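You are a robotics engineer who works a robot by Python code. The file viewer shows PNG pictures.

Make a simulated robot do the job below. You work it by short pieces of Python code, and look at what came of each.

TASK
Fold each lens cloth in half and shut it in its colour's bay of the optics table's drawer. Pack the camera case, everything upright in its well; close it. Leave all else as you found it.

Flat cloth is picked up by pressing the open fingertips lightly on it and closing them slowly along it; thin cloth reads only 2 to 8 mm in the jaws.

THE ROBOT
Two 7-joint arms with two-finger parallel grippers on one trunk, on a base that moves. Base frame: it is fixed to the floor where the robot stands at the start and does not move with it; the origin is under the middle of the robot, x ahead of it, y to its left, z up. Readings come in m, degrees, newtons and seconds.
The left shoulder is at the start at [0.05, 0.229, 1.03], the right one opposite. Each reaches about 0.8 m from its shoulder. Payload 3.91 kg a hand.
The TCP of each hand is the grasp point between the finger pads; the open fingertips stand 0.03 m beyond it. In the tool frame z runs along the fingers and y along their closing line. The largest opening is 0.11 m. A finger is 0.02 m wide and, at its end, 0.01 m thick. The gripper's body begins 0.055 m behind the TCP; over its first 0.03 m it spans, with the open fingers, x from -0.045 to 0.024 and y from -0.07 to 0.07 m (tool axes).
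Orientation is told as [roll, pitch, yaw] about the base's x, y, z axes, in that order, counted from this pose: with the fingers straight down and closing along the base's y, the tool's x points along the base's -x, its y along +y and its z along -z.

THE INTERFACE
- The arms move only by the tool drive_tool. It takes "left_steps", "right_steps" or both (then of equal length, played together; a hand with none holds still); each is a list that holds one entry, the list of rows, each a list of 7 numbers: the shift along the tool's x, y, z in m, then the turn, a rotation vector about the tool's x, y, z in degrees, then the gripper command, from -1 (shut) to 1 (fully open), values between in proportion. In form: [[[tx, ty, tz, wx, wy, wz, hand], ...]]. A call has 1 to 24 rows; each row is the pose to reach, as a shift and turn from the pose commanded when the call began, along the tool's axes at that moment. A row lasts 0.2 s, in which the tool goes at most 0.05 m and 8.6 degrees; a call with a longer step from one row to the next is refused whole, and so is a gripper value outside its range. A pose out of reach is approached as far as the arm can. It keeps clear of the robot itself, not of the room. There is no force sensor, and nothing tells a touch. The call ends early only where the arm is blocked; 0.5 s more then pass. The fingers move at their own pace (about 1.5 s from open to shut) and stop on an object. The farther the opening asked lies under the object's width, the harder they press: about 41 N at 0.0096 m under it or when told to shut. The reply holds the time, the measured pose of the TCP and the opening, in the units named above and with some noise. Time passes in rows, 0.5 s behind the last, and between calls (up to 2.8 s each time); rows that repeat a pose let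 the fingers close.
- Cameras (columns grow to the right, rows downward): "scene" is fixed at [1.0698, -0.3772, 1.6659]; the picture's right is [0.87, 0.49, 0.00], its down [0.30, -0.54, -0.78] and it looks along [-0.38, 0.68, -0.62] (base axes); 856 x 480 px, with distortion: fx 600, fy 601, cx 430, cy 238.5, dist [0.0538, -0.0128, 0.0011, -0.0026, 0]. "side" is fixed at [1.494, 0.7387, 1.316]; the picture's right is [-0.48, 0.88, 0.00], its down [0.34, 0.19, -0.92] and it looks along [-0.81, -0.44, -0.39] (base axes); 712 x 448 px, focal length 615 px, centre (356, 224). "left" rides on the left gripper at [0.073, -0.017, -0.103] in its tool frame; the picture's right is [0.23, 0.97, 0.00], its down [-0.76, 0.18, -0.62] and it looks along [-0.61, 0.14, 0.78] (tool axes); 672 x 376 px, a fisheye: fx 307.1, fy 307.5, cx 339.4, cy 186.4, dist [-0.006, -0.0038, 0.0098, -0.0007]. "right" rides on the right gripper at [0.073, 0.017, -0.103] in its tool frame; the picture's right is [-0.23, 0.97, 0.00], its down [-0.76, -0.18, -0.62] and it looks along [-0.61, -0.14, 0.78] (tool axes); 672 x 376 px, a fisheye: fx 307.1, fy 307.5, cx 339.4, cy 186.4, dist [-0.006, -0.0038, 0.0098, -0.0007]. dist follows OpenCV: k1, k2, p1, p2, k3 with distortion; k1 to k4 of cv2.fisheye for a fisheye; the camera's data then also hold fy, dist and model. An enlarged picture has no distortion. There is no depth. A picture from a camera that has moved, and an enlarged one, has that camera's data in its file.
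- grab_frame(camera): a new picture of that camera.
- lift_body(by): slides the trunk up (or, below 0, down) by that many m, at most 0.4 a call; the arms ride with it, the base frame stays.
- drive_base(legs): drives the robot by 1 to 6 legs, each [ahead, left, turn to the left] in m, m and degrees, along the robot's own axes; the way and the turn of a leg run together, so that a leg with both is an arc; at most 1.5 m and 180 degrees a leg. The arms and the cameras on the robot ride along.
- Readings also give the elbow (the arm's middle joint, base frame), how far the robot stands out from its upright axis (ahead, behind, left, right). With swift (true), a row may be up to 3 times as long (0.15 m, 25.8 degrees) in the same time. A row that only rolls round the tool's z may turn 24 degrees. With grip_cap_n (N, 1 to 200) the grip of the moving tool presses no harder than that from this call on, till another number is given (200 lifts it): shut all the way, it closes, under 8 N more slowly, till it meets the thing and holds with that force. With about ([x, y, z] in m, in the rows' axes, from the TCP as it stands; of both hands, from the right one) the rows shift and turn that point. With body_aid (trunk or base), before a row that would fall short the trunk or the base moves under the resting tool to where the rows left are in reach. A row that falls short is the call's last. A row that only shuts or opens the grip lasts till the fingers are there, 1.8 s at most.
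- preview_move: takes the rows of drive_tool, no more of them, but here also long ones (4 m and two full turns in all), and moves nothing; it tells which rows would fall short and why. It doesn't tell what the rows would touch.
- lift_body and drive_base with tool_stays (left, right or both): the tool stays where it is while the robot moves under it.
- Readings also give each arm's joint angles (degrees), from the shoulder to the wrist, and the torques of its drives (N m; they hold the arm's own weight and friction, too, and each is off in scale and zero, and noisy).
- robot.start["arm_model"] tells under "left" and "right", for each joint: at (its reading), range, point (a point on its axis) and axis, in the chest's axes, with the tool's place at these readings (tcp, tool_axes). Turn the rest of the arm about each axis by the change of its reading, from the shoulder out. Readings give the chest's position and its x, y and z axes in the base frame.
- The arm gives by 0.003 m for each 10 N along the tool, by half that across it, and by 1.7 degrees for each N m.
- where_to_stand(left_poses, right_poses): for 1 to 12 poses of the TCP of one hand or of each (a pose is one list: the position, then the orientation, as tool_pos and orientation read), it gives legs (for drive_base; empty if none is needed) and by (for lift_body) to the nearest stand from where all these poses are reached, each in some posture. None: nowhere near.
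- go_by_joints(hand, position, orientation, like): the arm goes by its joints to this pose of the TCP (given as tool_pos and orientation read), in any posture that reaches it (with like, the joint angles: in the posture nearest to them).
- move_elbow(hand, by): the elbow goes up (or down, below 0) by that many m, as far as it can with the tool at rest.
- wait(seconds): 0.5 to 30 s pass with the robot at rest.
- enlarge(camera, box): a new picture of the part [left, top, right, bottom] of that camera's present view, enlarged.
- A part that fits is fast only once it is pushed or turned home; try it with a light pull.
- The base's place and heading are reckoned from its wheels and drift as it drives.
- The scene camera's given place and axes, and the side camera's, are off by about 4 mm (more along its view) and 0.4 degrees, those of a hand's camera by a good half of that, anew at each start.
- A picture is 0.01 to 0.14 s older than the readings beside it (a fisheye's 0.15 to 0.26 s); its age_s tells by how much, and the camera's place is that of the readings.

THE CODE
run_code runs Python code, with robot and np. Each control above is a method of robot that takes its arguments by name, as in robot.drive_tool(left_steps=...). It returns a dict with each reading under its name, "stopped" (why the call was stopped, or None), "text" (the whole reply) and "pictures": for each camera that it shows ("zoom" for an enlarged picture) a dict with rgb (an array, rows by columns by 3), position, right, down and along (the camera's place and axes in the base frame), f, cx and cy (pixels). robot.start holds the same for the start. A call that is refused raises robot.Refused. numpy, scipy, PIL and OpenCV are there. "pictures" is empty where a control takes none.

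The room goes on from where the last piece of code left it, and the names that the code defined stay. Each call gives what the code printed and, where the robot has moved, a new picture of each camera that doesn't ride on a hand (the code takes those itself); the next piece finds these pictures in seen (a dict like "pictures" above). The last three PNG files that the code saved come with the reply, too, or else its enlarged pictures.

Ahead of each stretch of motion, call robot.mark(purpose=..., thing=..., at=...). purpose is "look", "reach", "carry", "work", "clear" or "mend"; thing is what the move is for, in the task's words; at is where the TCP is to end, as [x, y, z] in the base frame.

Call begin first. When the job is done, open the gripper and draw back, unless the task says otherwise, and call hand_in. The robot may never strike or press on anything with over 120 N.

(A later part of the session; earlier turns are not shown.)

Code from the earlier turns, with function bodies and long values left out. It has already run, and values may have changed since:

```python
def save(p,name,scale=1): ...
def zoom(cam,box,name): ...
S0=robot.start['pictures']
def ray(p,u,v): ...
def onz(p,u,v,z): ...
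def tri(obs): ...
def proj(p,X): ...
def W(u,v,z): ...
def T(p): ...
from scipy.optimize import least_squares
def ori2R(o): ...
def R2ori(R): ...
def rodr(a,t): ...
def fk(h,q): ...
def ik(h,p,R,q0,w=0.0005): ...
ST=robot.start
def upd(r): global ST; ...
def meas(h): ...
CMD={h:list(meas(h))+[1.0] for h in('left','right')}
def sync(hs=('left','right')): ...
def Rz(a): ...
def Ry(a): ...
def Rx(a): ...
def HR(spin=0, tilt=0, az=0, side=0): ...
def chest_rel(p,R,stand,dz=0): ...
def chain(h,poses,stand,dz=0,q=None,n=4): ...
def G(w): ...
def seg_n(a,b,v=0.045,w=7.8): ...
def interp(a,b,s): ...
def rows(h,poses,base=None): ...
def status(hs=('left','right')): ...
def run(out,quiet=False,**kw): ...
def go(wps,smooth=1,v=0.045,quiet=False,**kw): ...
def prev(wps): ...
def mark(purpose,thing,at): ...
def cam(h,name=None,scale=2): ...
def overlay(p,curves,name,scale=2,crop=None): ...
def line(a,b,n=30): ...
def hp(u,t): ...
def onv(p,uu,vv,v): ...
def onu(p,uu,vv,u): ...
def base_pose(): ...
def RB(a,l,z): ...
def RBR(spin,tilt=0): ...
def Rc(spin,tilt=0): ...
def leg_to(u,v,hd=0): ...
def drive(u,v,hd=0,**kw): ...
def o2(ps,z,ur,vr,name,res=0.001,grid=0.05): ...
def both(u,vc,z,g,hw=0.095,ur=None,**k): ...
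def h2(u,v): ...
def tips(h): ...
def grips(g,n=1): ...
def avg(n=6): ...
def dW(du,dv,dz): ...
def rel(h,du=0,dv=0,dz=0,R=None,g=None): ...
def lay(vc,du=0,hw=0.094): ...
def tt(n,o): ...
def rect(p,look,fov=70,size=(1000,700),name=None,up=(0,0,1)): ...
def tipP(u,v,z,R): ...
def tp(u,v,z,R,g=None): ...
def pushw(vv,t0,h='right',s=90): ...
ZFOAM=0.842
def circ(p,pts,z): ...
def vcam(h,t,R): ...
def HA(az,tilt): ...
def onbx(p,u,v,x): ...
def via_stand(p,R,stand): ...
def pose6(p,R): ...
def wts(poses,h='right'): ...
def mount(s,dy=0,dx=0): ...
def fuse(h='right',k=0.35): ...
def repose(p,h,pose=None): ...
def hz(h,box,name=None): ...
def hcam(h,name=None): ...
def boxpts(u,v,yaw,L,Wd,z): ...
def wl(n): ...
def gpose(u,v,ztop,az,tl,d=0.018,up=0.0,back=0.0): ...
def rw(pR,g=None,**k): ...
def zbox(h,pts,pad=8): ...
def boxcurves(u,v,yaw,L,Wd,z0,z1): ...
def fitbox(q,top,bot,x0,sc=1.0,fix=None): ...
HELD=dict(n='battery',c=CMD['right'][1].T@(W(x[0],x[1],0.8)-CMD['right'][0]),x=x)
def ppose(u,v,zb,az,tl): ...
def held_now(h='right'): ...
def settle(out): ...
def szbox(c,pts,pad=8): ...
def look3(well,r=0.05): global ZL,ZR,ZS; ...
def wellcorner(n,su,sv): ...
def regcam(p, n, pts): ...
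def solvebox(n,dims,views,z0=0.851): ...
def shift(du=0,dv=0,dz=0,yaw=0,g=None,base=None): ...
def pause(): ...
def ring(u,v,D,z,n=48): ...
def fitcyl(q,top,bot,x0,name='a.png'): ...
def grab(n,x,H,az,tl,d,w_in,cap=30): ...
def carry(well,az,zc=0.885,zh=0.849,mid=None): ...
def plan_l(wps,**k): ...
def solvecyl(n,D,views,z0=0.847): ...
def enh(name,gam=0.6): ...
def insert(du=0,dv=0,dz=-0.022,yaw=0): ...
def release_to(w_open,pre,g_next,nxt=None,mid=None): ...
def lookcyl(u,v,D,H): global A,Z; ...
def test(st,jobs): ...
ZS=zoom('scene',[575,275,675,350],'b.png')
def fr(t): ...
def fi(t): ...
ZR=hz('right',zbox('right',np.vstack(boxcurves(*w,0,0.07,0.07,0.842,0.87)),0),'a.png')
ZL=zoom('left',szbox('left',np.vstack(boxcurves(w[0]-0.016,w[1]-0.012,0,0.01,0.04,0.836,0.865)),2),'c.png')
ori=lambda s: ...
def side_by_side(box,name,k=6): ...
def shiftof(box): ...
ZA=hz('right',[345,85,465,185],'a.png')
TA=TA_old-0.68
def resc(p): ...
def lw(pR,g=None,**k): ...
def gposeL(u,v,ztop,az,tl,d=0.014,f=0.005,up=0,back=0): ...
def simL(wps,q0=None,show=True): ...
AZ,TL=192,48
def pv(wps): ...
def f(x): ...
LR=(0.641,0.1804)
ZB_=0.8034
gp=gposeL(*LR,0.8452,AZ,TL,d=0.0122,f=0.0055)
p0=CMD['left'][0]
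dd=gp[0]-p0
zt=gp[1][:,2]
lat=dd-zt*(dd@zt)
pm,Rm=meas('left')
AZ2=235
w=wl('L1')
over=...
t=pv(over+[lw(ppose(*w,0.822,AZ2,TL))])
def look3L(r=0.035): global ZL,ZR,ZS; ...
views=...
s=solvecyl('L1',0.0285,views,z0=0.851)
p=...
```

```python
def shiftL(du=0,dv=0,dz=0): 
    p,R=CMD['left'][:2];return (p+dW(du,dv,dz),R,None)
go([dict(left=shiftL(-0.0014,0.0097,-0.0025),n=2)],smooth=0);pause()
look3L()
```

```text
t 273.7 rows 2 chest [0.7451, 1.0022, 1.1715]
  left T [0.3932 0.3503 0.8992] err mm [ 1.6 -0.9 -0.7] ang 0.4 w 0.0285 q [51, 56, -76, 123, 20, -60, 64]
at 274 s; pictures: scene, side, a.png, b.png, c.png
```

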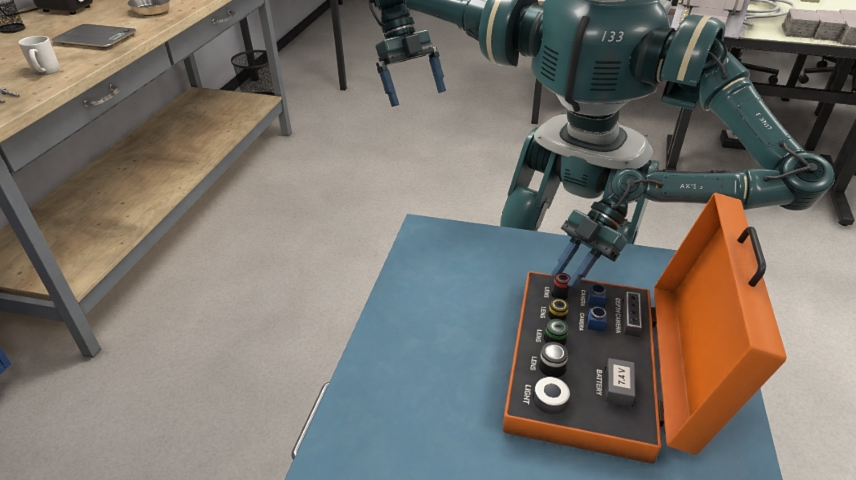

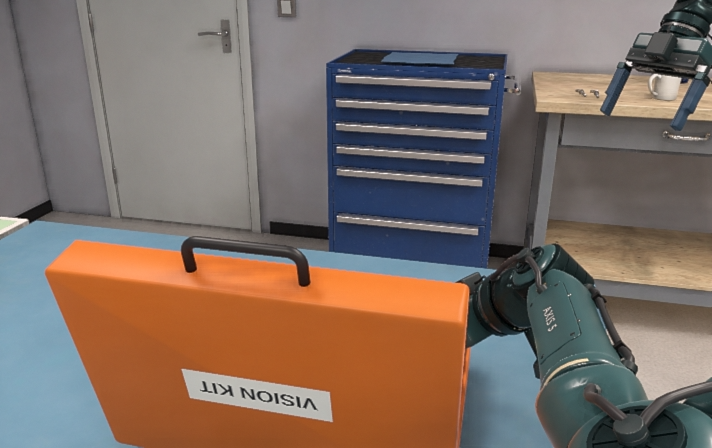

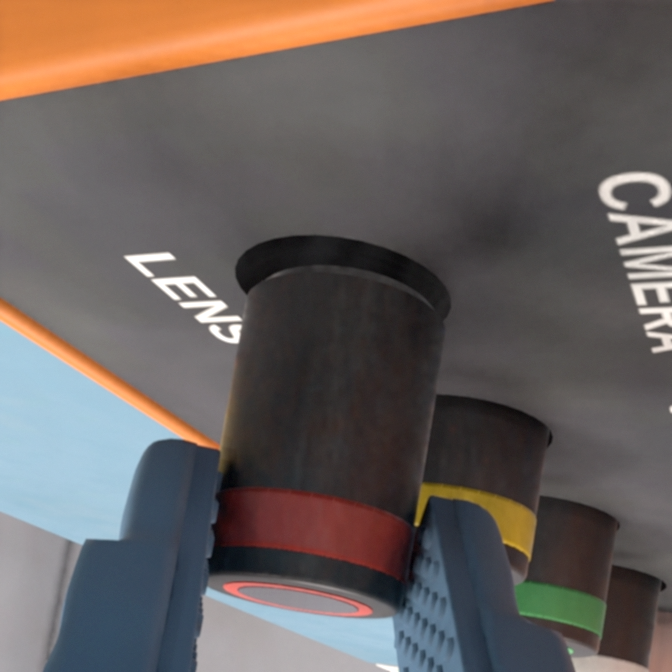

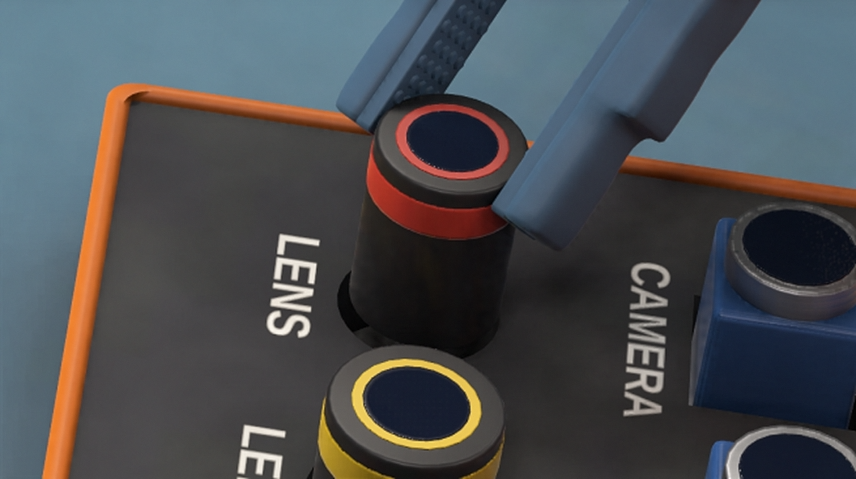

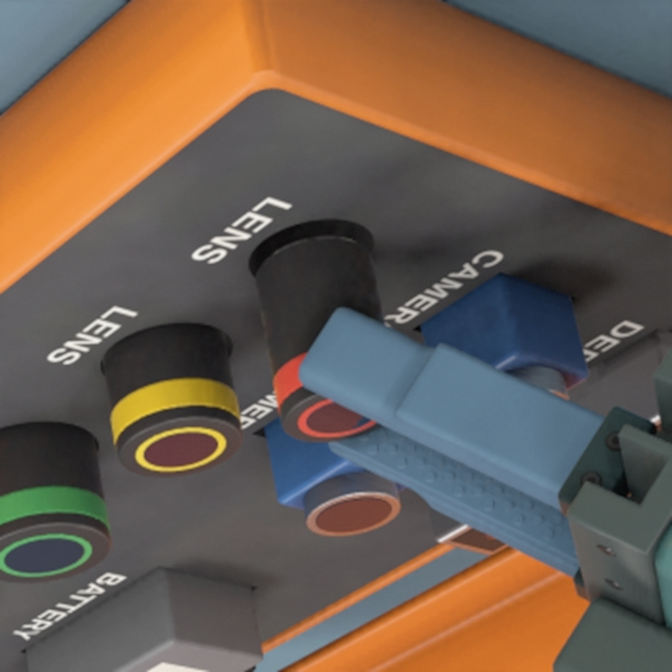

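```python
tq=np.array(ST['left_joint torques']);z0=meas('left')[0][2]
go([dict(left=shiftL(-0.0006,0.0002,-0.002),n=1),dict(left=shiftL(-0.0006,0.0002,-0.0228),v=0.007)],smooth=0)
print('dtq',np.array(ST['left_joint torques'])-tq,'sank %.4f'%(z0-meas('left')[0][2]))
pause();look3L()
```

```text
t 275.5 rows 4 chest [0.7451, 1.0022, 1.1715]
  left T [0.3916 0.3526 0.8783] err mm [0.5 1.2 1.2] ang 0.4 w 0.0285 q [48, 54, -76, 121, 17, -58, 65]
dtq [-0.66  0.11 -0.3   0.27  0.08  0.02 -0.01] sank 0.0207
at 276 s; pictures: scene, side, a.png, b.png, c.png
```

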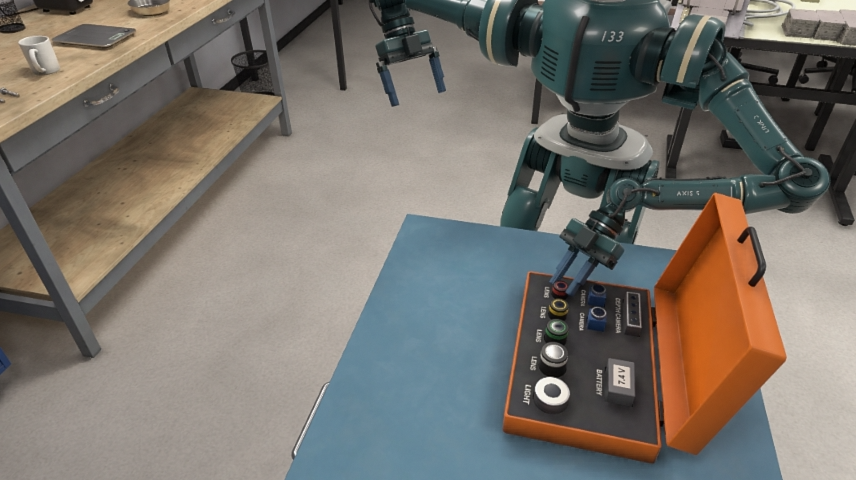

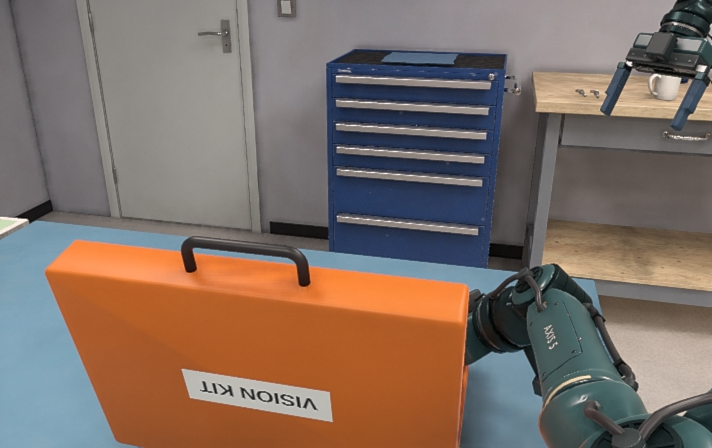

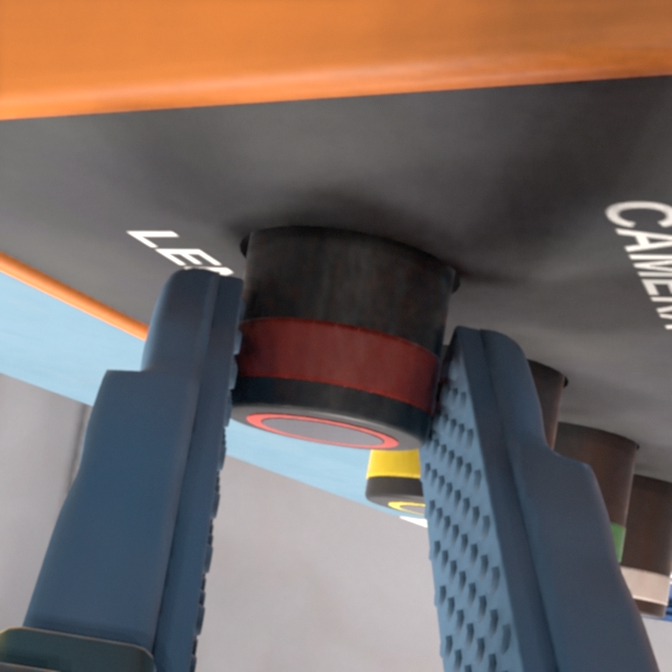

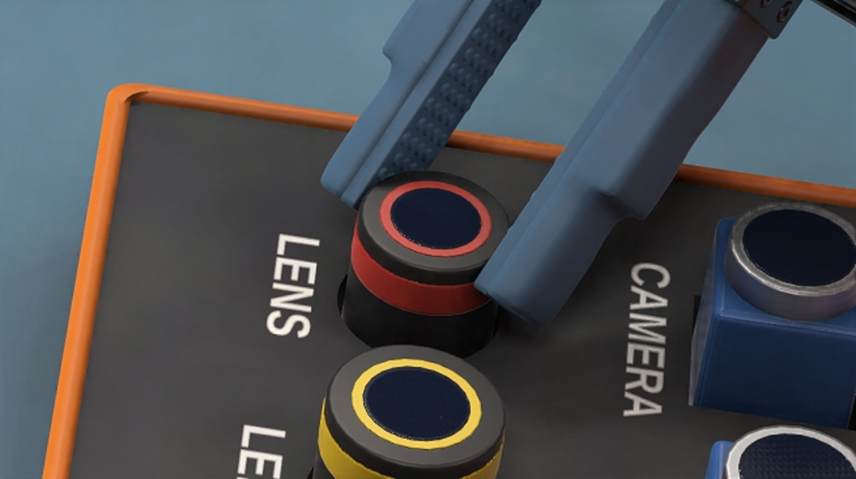

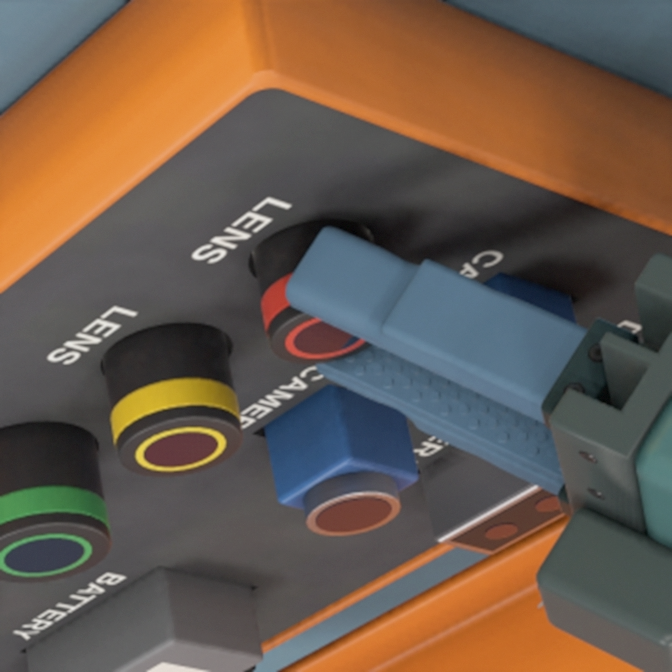

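```python
Zh1=resc(zoom('scene',[690,185,800,300],'a.png'))
Zh2=resc(zoom('side',[165,220,325,305],'b.png'))
Zh3=resc(zoom('scene',[625,330,800,470],'c.png'))
```

```text
at 276 s; pictures: a.png, b.png, c.png
```

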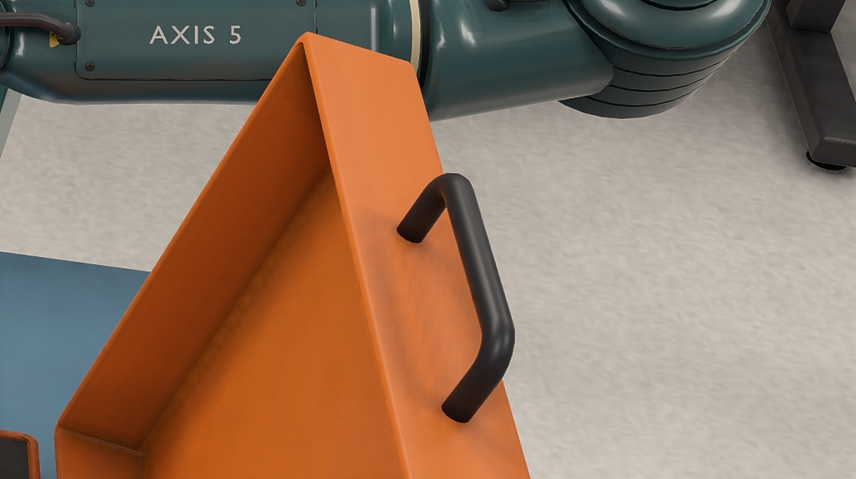

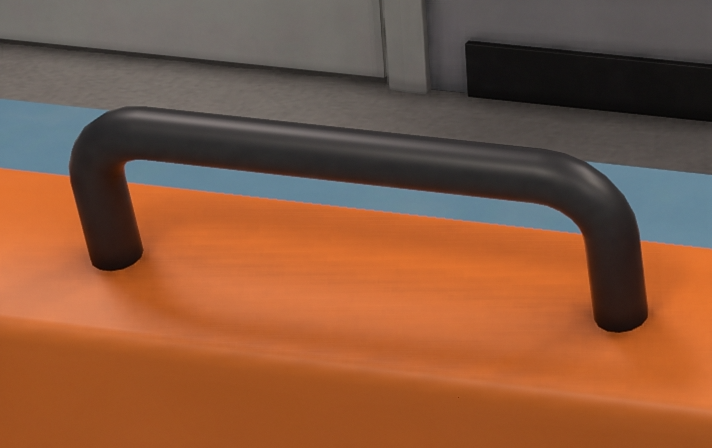

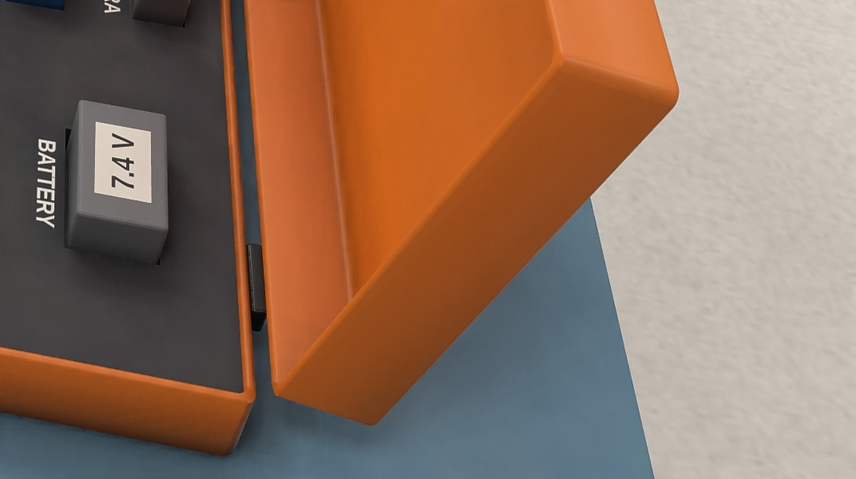

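```python
for a,b in(((410,234),(621,320)),((456,413),(117,260)),((449,172),(606,182)),((503,348),(97,130))):
    X,res=tri([(Zh1,*a),(Zh2,*b)]);print(T(X).round(4),res)
vb=T(onz(Zh3,254,399,0.845));print('case back corner',vb,'bottom',T(onz(Zh3,232,457,0.8)))
C=[onv(Zh3,*uv,vb[1]) for uv in((274,394),(377,427),(560,58),(682,96),(254,399),(232,457))]
for c in C: print(c.round(4))
print('lean',np.degrees(np.arctan2(C[2][0]-C[0][0],C[2][2]-C[0][2])),np.degrees(np.arctan2(C[3][0]-C[1][0],C[3][2]-C[1][2])),'len',np.linalg.norm(C[2]-C[0]),'thick',np.linalg.norm(C[1]-C[0]),np.linalg.norm(C[3]-C[2]))
print('hinge',[T(onz(Zh3,*uv,0.845)) for uv in((256,246),(259,316))])
vm=vb[1]+0.179
print('posts on planes',onv(Zh1,410,234,vm+0.048),onv(Zh1,456,413,vm-0.048),'bar',onv(Zh1,477,262,vm))
print('left corners',[onv(Zh1,*uv,vb[1]+0.358).round(4) for uv in((304,32),(411,62),(54,430))])
ZRl=hz('right',[425,125,485,185],'a.png')
print('right cam lid corners',[onv(ZA,*uv,0.380).round(4) for uv in((567,411),(617,420),(552,395))])
```

```text
[0.6315 0.2544 1.0812] [0.0001, 0.0001]
[0.6319 0.1552 1.0809] [0.0007, 0.0007]
[0.636  0.2542 1.1108] [0.0003, 0.0003]
[0.6377 0.1573 1.1102] [0.001, 0.001]
case back corner [0.556 0.026 0.845] bottom [0.5565 0.0251 0.8   ]
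[0.5631 0.026  0.8515]
[0.6086 0.026  0.843 ]
[0.6097 0.026  1.085 ]
[0.6542 0.026  1.0764]
[0.556 0.026 0.845]
[0.5569 0.026  0.7987]
lean 11.297349621613591 11.070455362292588 len 0.238160742987685 thick 0.046295680835027844 0.045351215042047754
hinge [array([0.5611, 0.1116, 0.845 ]), array([0.5605, 0.0714, 0.845 ])]
posts on planes [0.631  0.253  1.0823] [0.6332 0.157  1.0789] bar [0.6383 0.205  1.1085]
left corners [array([0.6084, 0.384 , 1.0827]), array([0.652 , 0.384 , 1.0749]), array([0.5614, 0.384 , 0.8486])]
right cam lid corners [array([0.5659, 0.38  , 0.8491]), array([0.6095, 0.38  , 0.8432]), array([0.5568, 0.38  , 0.8429])]
at 276 s; pictures: a.png
```

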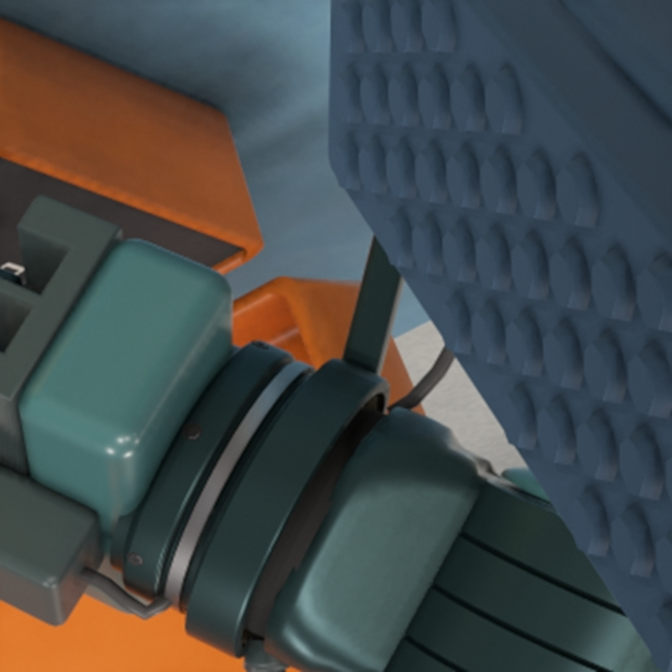

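```python
HG=np.array([0.5625,0.845]);BAR=np.array([0.638,1.110]);VB=0.212;BETA=33;TH0=101.2
def lidpose(phi,psi,e=0.013,back=0.0,bar=None,hg=None):
    bar=BAR if bar is None else bar;hg=HG if hg is None else hg
    d=bar-hg;a=np.arctan2(d[0],d[1])-np.radians(phi);b=hg+np.linalg.norm(d)*np.array([np.sin(a),np.cos(a)])
    R=Rz(TA)@Ry(psi)@Rz(-TA)@HA(270,BETA)
    return W(b[0],VB,b[1])-(0.03-e+back)*R[:,2],R
R_=lidpose(0,10)[1];print('finger dir',(Rz(-TA)@R_[:,2]).round(3),'closing',(Rz(-TA)@R_[:,1]).round(3))
psi=lambda phi:10-32*phi/TH0
p,R=CMD['left'][:2]
up=(p-0.026*R[:,2]+dW(0,0,0.018),R)
pre=lidpose(0,10,back=0.05)
ori=lambda s:interp([*up,0],[*pre,0],s)[1]
w1=[dict(left=shiftL(0,0,-0.002)),dict(left=(None,None,G(0.043))),lw(up,G(0.043),v=0.022)]
w2=[lw((W(0.425,0.355,1.06),ori(0.3)),G(0.043)),lw((W(0.51,0.315,1.185),ori(0.7)),G(0.043)),lw((W(0.61,0.265,1.19),ori(0.95)),G(0.043)),lw(pre,G(0.043),v=0.035)]
arc=[lw(lidpose(f,psi(f))) for f in np.linspace(0,TH0,12)]
print(pv(w1+w2+arc));simL(w1+w2+arc);print(T(pre[0]))
```

```text
finger dir [-0.146 -0.545 -0.826] closing [ 0.985  0.    -0.174]
every row is in reach
0 [0.391 0.351 0.876] [48, 54, -76, 121, 16, -57, 65] elb [0.77 0.51 1.04] wr [0.47 0.47 1.  ] e 0.0000
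3 [0.402 0.364 0.917] [51, 58, -74, 128, 21, -62, 65] elb [0.78 0.51 1.06] wr [0.48 0.48 1.04] e 0.0000
6 [0.419 0.358 1.023] [64, 60, -65, 133, 44, -77, 65] elb [0.78 0.49 1.11] wr [0.49 0.47 1.16] e 0.0000
9 [0.468 0.335 1.122] [77, 63, -55, 128, 65, -88, 62] elb [0.79 0.5  1.15] wr [0.52 0.45 1.26] e 0.0000
12 [0.543 0.298 1.187] [84, 68, -49, 115, 75, -96, 56] elb [0.81 0.51 1.17] wr [0.58 0.41 1.34] e 0.0000
15 [0.629 0.257 1.178] [82, 75, -49, 103, 77, -93, 46] elb [0.84 0.54 1.17] wr [0.66 0.36 1.33] e 0.0000
18 [0.63  0.225 1.131] [77, 74, -52, 100, 74, -85, 45] elb [0.83 0.54 1.16] wr [0.66 0.33 1.29] e 0.0000
21 [0.507 0.221 1.127] [83, 53, -60, 98, 60, -97, 56] elb [0.75 0.46 1.16] wr [0.51 0.32 1.29] e 0.0000
24 [0.387 0.221 1.071] [84, 32, -70, 87, 49, -101, 63] elb [0.64 0.42 1.15] wr [0.37 0.32 1.23] e 0.0000
27 [0.307 0.221 0.966] [78, 14, -80, 69, 40, -96, 66] elb [0.54 0.43 1.11] wr [0.26 0.32 1.12] e 0.0000
29 [0.283 0.221 0.881] [72, 4, -86, 51, 36, -88, 65] elb [0.49 0.45 1.08] wr [0.22 0.32 1.03] e 0.0000
[0.6478 0.2485 1.1653]
at 276 s; pictures: scene, side
```

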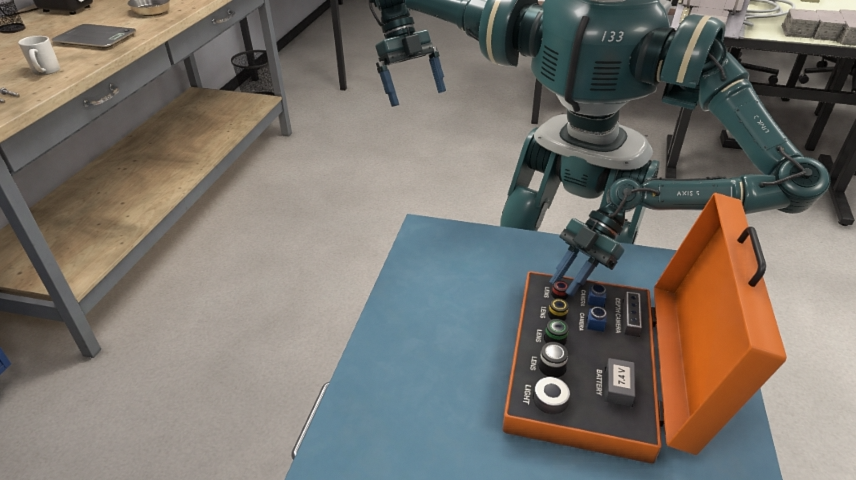

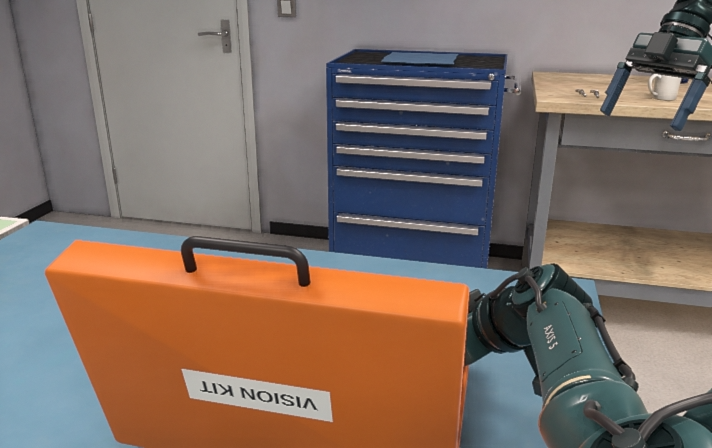

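```python
mark('clear','red lens',up[0]); go(w1,smooth=0,quiet=True)
mark('reach','case lid handle',lidpose(0,10)[0]); go(w2); pause()
print('elbow',T(np.array(ST['left_elbow'])))
A=hcam('left','b.png')
bar=np.array([W(0.632,0.254,1.081),W(BAR[0],0.254,BAR[1]),W(BAR[0],0.156,BAR[1]),W(0.632,0.156,1.081)])
Z=hz('left',zbox('left',bar,25));overlay(Z,[bar],'a.png',scale=1.4)
ZA=hz('right',[285,95,455,205],'c.png');enh('c.png',0.8)
```

```text
t 280.4 rows 13 chest [0.7449, 1.0011, 1.1738]
  left T [0.6472 0.2473 1.165 ] err mm [-0.5 -1.2 -0.3] ang 0.3 w 0.0436 q [78, 77, -48, 102, 77, -90, 43]
elbow [0.8421 0.5476 1.1672]
at 281 s; pictures: scene, side, b.png, a.png, c.png
```

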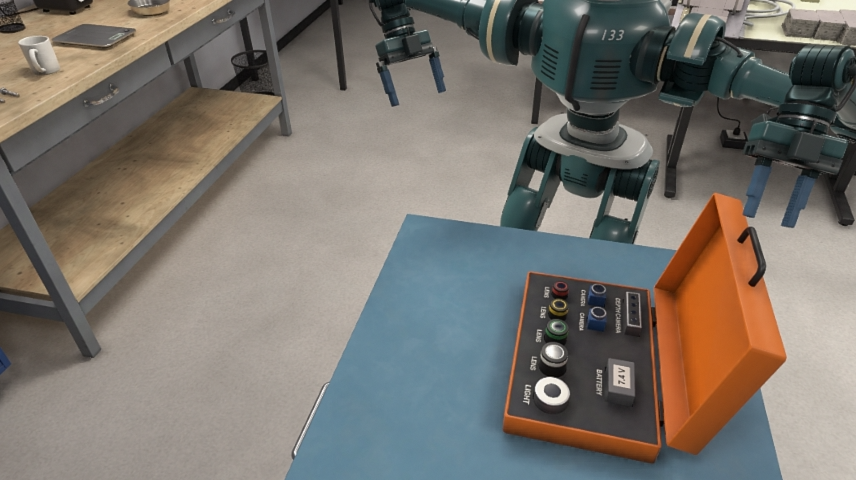

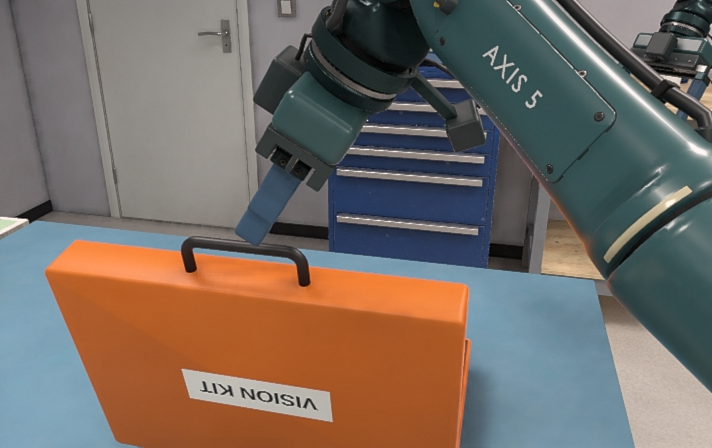

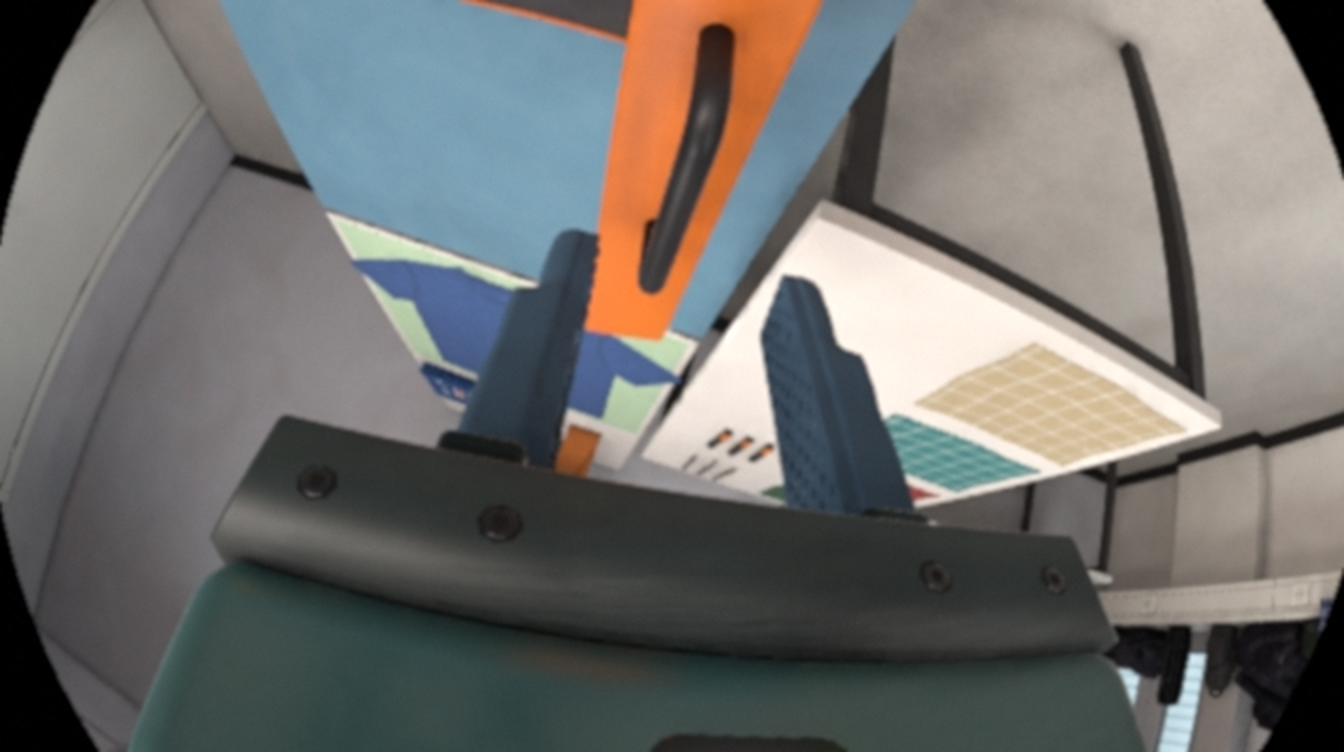

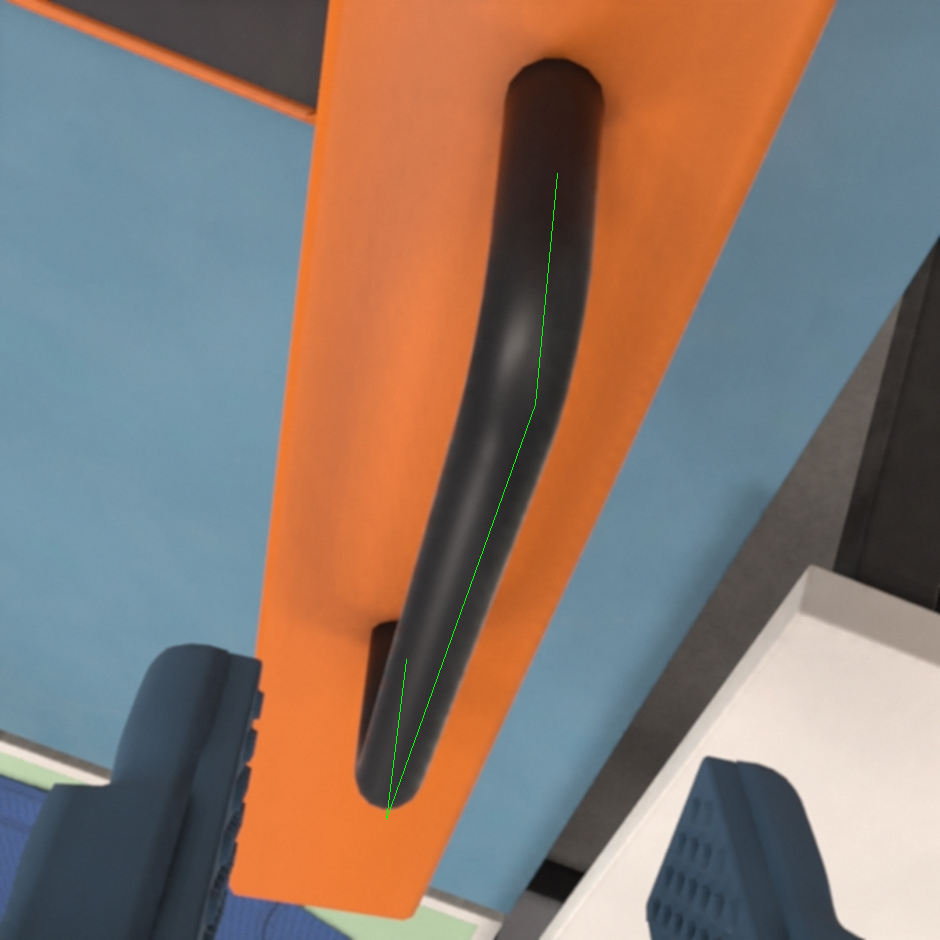

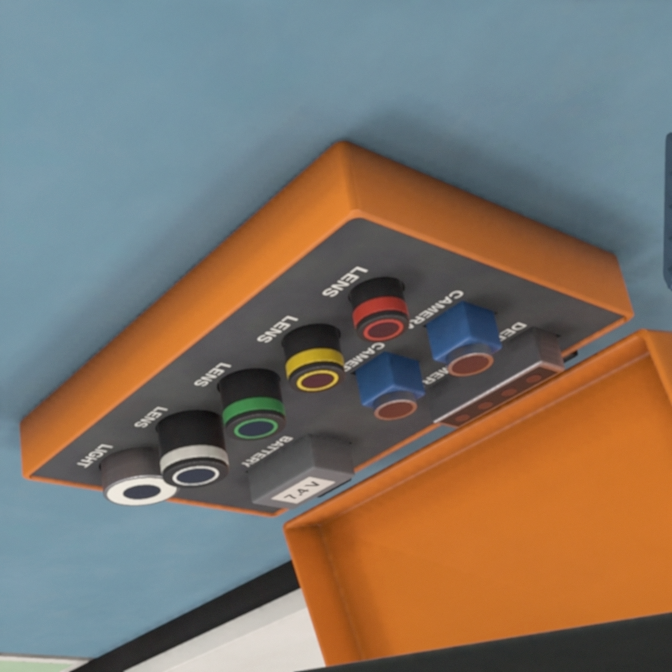

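```python
mod=[((0.6316,0.2544,1.081),(554,100)),((0.6316,0.1552,1.081),(399,640)),((0.6095,0.0265,1.0852),(230,894)),((0.654,0.0265,1.0764),(413,921))]
def f(t):
    r=[proj(Z,W(*(np.array(m)+t)))[0]-(np.array(uv)+0.5)/1.4+0.5 for m,uv in mod]
    C=proj(Z,np.array([W(*(np.array([0.6375,v,1.110])+t)) for v in(0.165,0.24)]));d=C[1]-C[0];n=np.array([-d[1],d[0]])/np.linalg.norm(d)
    r.append([(np.array(uv)/1.4-C[0])@n for uv in((482,500),(449,600),(415,700))])
    return np.concatenate(r)
s=least_squares(f,[0,0,0],x_scale=1e-3);print(s.x,s.fun.round(1))
print('post width',np.linalg.norm(onz(Z,505/1.4,95/1.4,1.081+s.x[2])-onz(Z,604/1.4,105/1.4,1.081+s.x[2])))
print('case right wall seen',[T(onz(A,u/2,v/2,0.845)).round(4) for u,v in((470,2),(620,40))])
```

```text
[-0.0016  0.0066 -0.0008] [ 3.2  2.1  2.  -5.1 -1.5  1.2 -1.7  3.9  1.1  1.5  1.3]
post width 0.01020844874863219
case right wall seen [array([0.4085, 0.0336, 0.845 ]), array([0.5426, 0.035 , 0.845 ])]
at 281 s; pictures: none, as the robot has not moved
```

```python
BAR=np.array([0.636,1.109]);HG=np.array([0.5605,0.846]);VB=0.216
g0=lidpose(0,10)
mark('reach','case lid handle',g0[0])
go([lw(lidpose(0,10,back=0.025),G(0.036)),lw(g0,G(0.03),v=0.015),lw(g0,G(0.0122))],smooth=0,grip_cap_n=20)
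pause()
Z=hz('left',[270,70,420,220],'a.png')
zoom('side',[165,200,325,305],'b.png');zoom('scene',[700,170,820,300],'c.png')
print(ST['left_joint torques'],ST['left_grip_width'])
```

```text
t 282.6 rows 4 chest [0.7447, 1.0011, 1.1738]
  left T [0.6385 0.224  1.123 ] err mm [ 0.  -1.3 -0. ] ang 0.3 w 0.0148 q [73, 76, -50, 100, 74, -83, 44]
[9.08, 2.26, 5.77, -0.51, -0.28, 0.52, 0.05] 0.0161
at 283 s; pictures: scene, side, a.png, b.png, c.png
```

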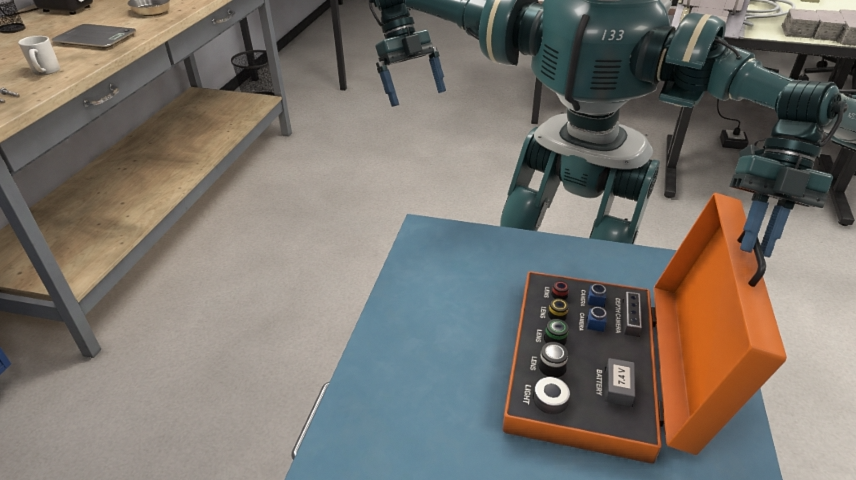

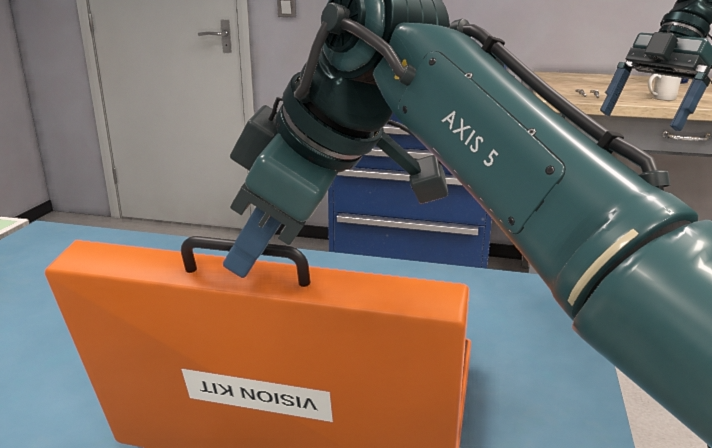

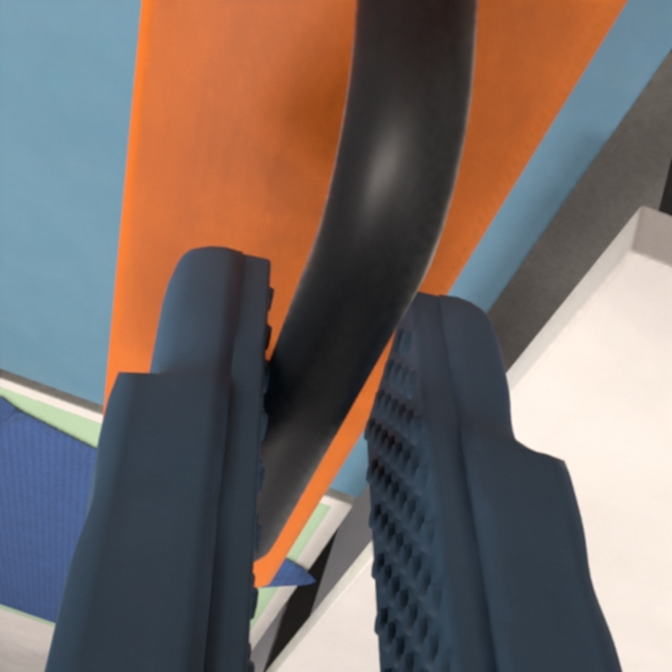

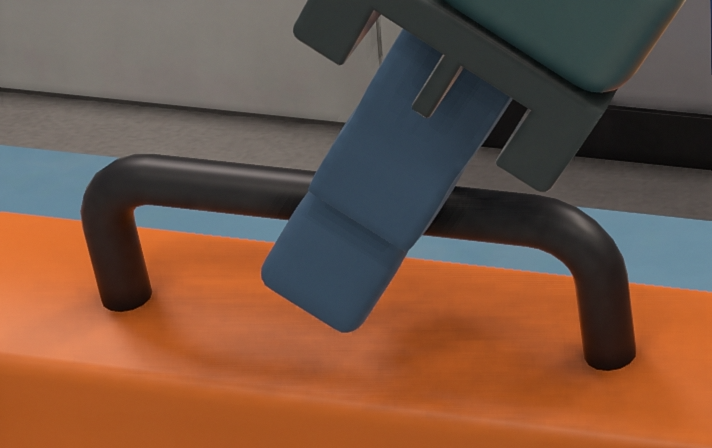

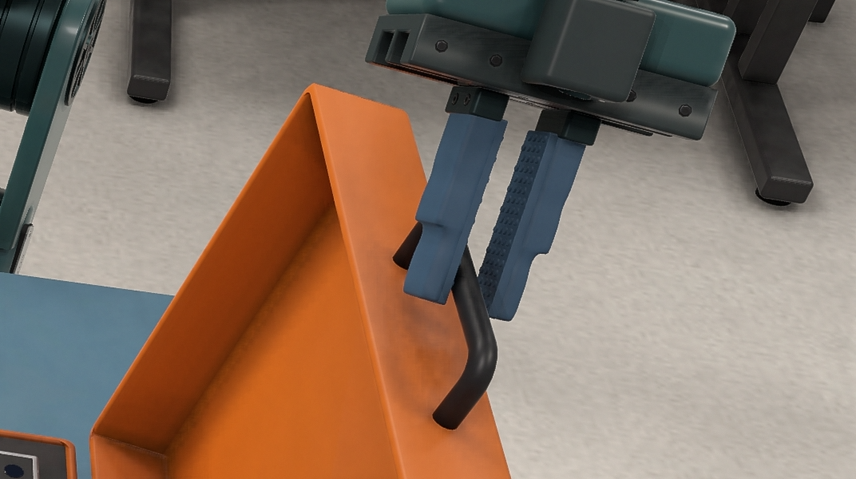

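```python
Zs=resc(zoom('side',[165,200,325,305],'b.png'))
def onplane(p,uv,X0,n):
    o,d=ray(p,*uv);return T(o+d*((X0-o)@n)/(d@n))
n=CMD['left'][1][:,1];n=n*np.sign(n@dW(1,0,0));B0=W(0.6375,0.21,1.110)
b1=onplane(Zs,(220,186),B0,n);b2=onplane(Zs,(500,215),B0,n);print('bar',b1,b2)
t1=onplane(Zs,(258,281),B0+0.016*n,n);t2=onplane(Zs,(349,337),B0+0.016*n,n);tc=(t1+t2)/2-0.016*(Rz(-TA)@n);print('tip',t1,t2,'centre',tc,'width',np.linalg.norm(t1-t2))
rr=np.array([np.sin(np.radians(10)),0,np.cos(np.radians(10))])
print('tip centre beyond bar (in plane) mm',((b1+b2)/2-tc)@rr*1000,'planned',13*np.cos(np.radians(BETA)))
print(ST['left_grip_width'],CMD['left'][2],G(0.0122))
```

```text
bar [0.6378 0.1813 1.1115] [0.6378 0.2364 1.1117]
tip [0.652  0.1945 1.1003] [0.6502 0.2107 1.0899] centre [0.6354 0.2026 1.0979] width 0.01930979863176469
tip centre beyond bar (in plane) mm 13.909316757365215 planned 10.902717383290513
0.0161 -0.7781818181818182 -0.7781818181818182
at 283 s; pictures: b.png
```

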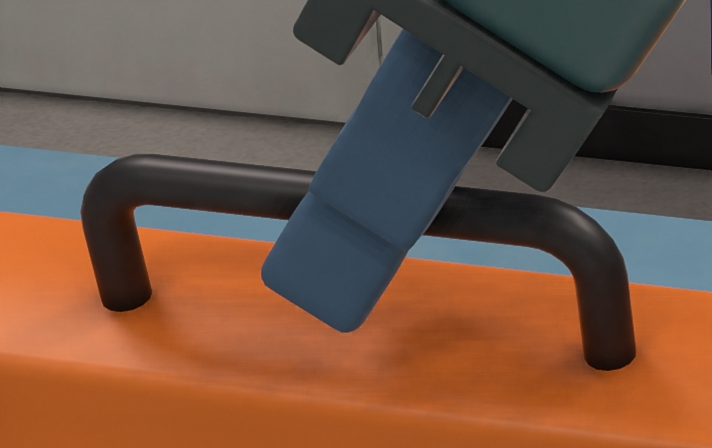

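```python
ph=np.cumsum([2,4,5.5,6.5,6.5,6.5,6.5,6.5,6.5,6.5,6.5,6.5,6.5,6,5,4,3,2]);print(ph)
E=0.0112
arc=[lw(lidpose(f,psi(f),e=0.013+(E-0.013)*min(1,f/15))) for f in ph]
t=pv(arc+[lw(lidpose(TH0,psi(TH0),e=E))]);print(t);assert 'every row' in t
mark('work','case lid',lidpose(TH0,psi(TH0),e=E)[0])
go(arc,smooth=0);pause()
print(ST['left_joint torques'],ST['left_grip_width'])
Z=hcam('left','a.png')
ZS=resc(zoom('scene',[470,270,690,475],'b.png'))
ZA=hz('right',[275,75,455,205],'c.png');enh('c.png',0.8)
```

```text
[ 2.   6.  11.5 18.  24.5 31.  37.5 44.  50.5 57.  63.5 70.  76.5 82.5 87.5 91.5 94.5 96.5]
every row is in reach
t 287.1 rows 18 chest [0.7449, 1.0015, 1.172]
  left T [0.2841 0.2251 0.9064] err mm [-1.1 -1.2  0.4] ang 0.2 w 0.0129 q [74, 6, -84, 57, 37, -92, 66]
[15.14, 0.15, 3.88, 0.2, -0.53, -0.76, -0.02] 0.0129
at 288 s; pictures: scene, side, a.png, b.png, c.png
```

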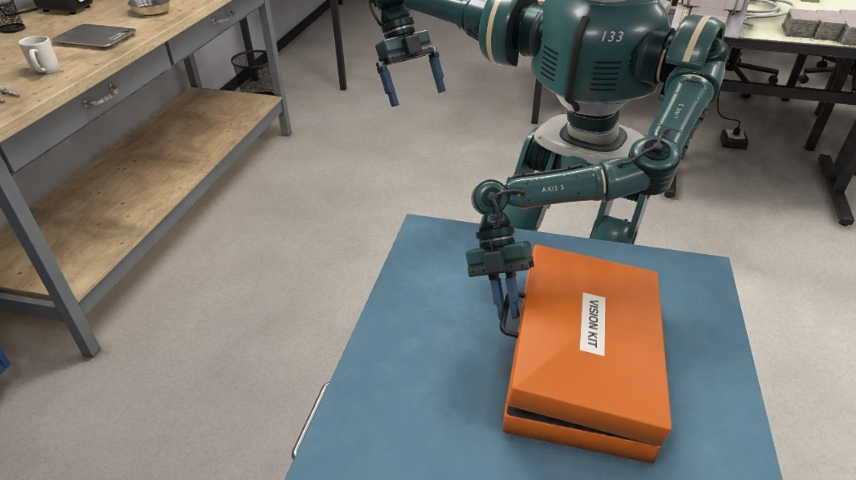

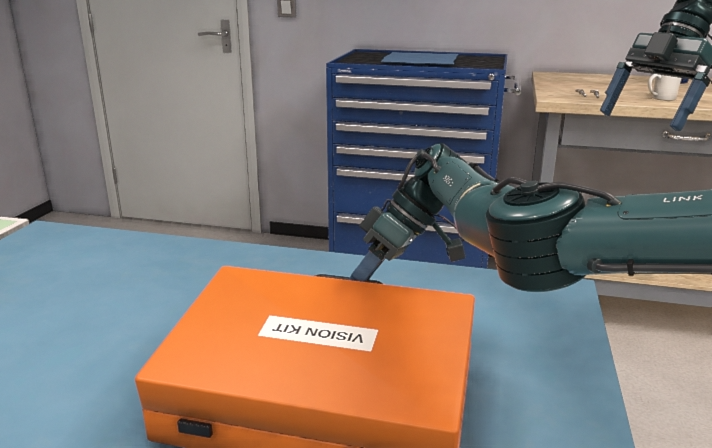

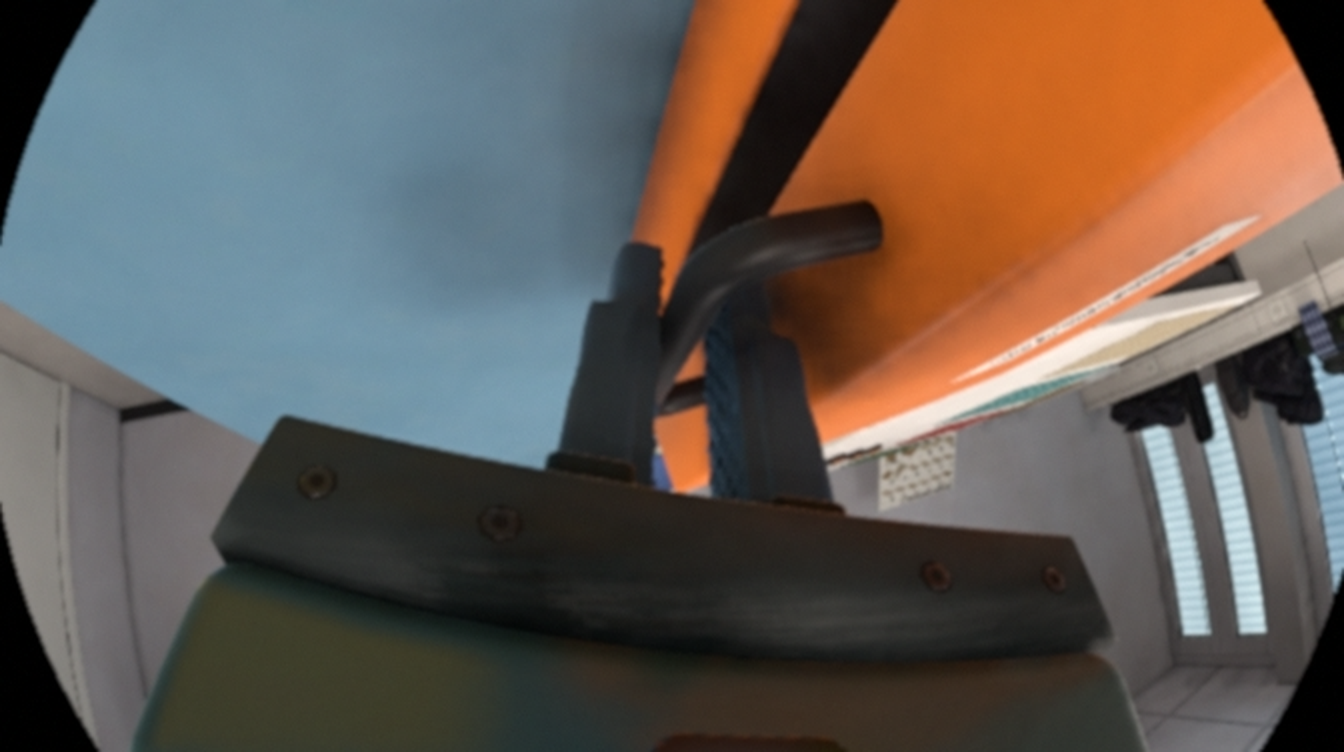

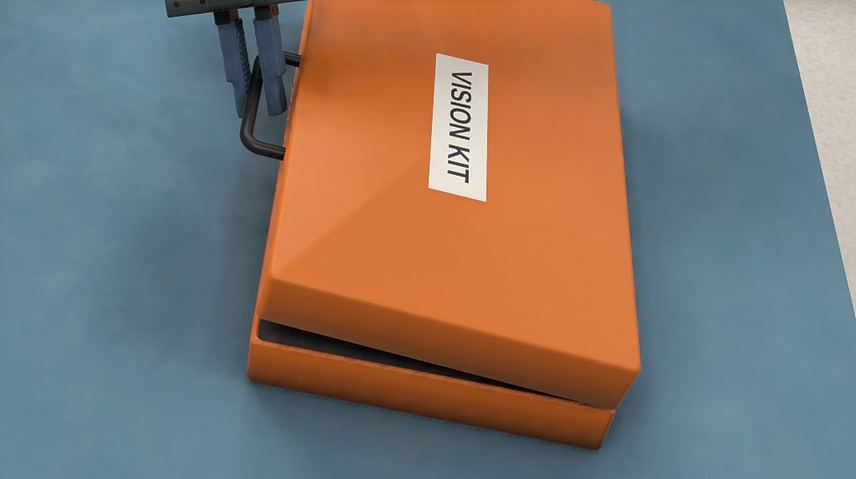

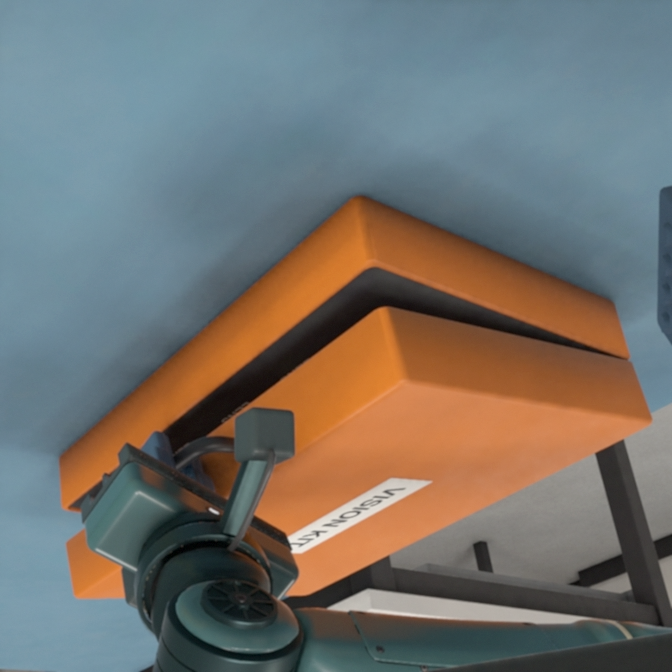

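```python
Z=hz('left',[300,100,420,220],'a.png');enh('a.png',0.6)
Z2=resc(zoom('scene',[480,280,540,345],'b.png'));enh('b.png',0.7)
Z3=resc(zoom('scene',[490,385,550,440],'c.png'))
print('gap',onv(ZA,376,267,0.380),onv(ZA,385,307,0.380),'scene',onv(ZS,251,340,0.026),onv(ZS,255,315,0.026))
```

```text
gap [0.3213 0.38   0.8453] [0.3222 0.38   0.8708] scene [0.3175 0.026  0.841 ] [0.318  0.026  0.8691]
at 288 s; pictures: a.png, b.png, c.png
```

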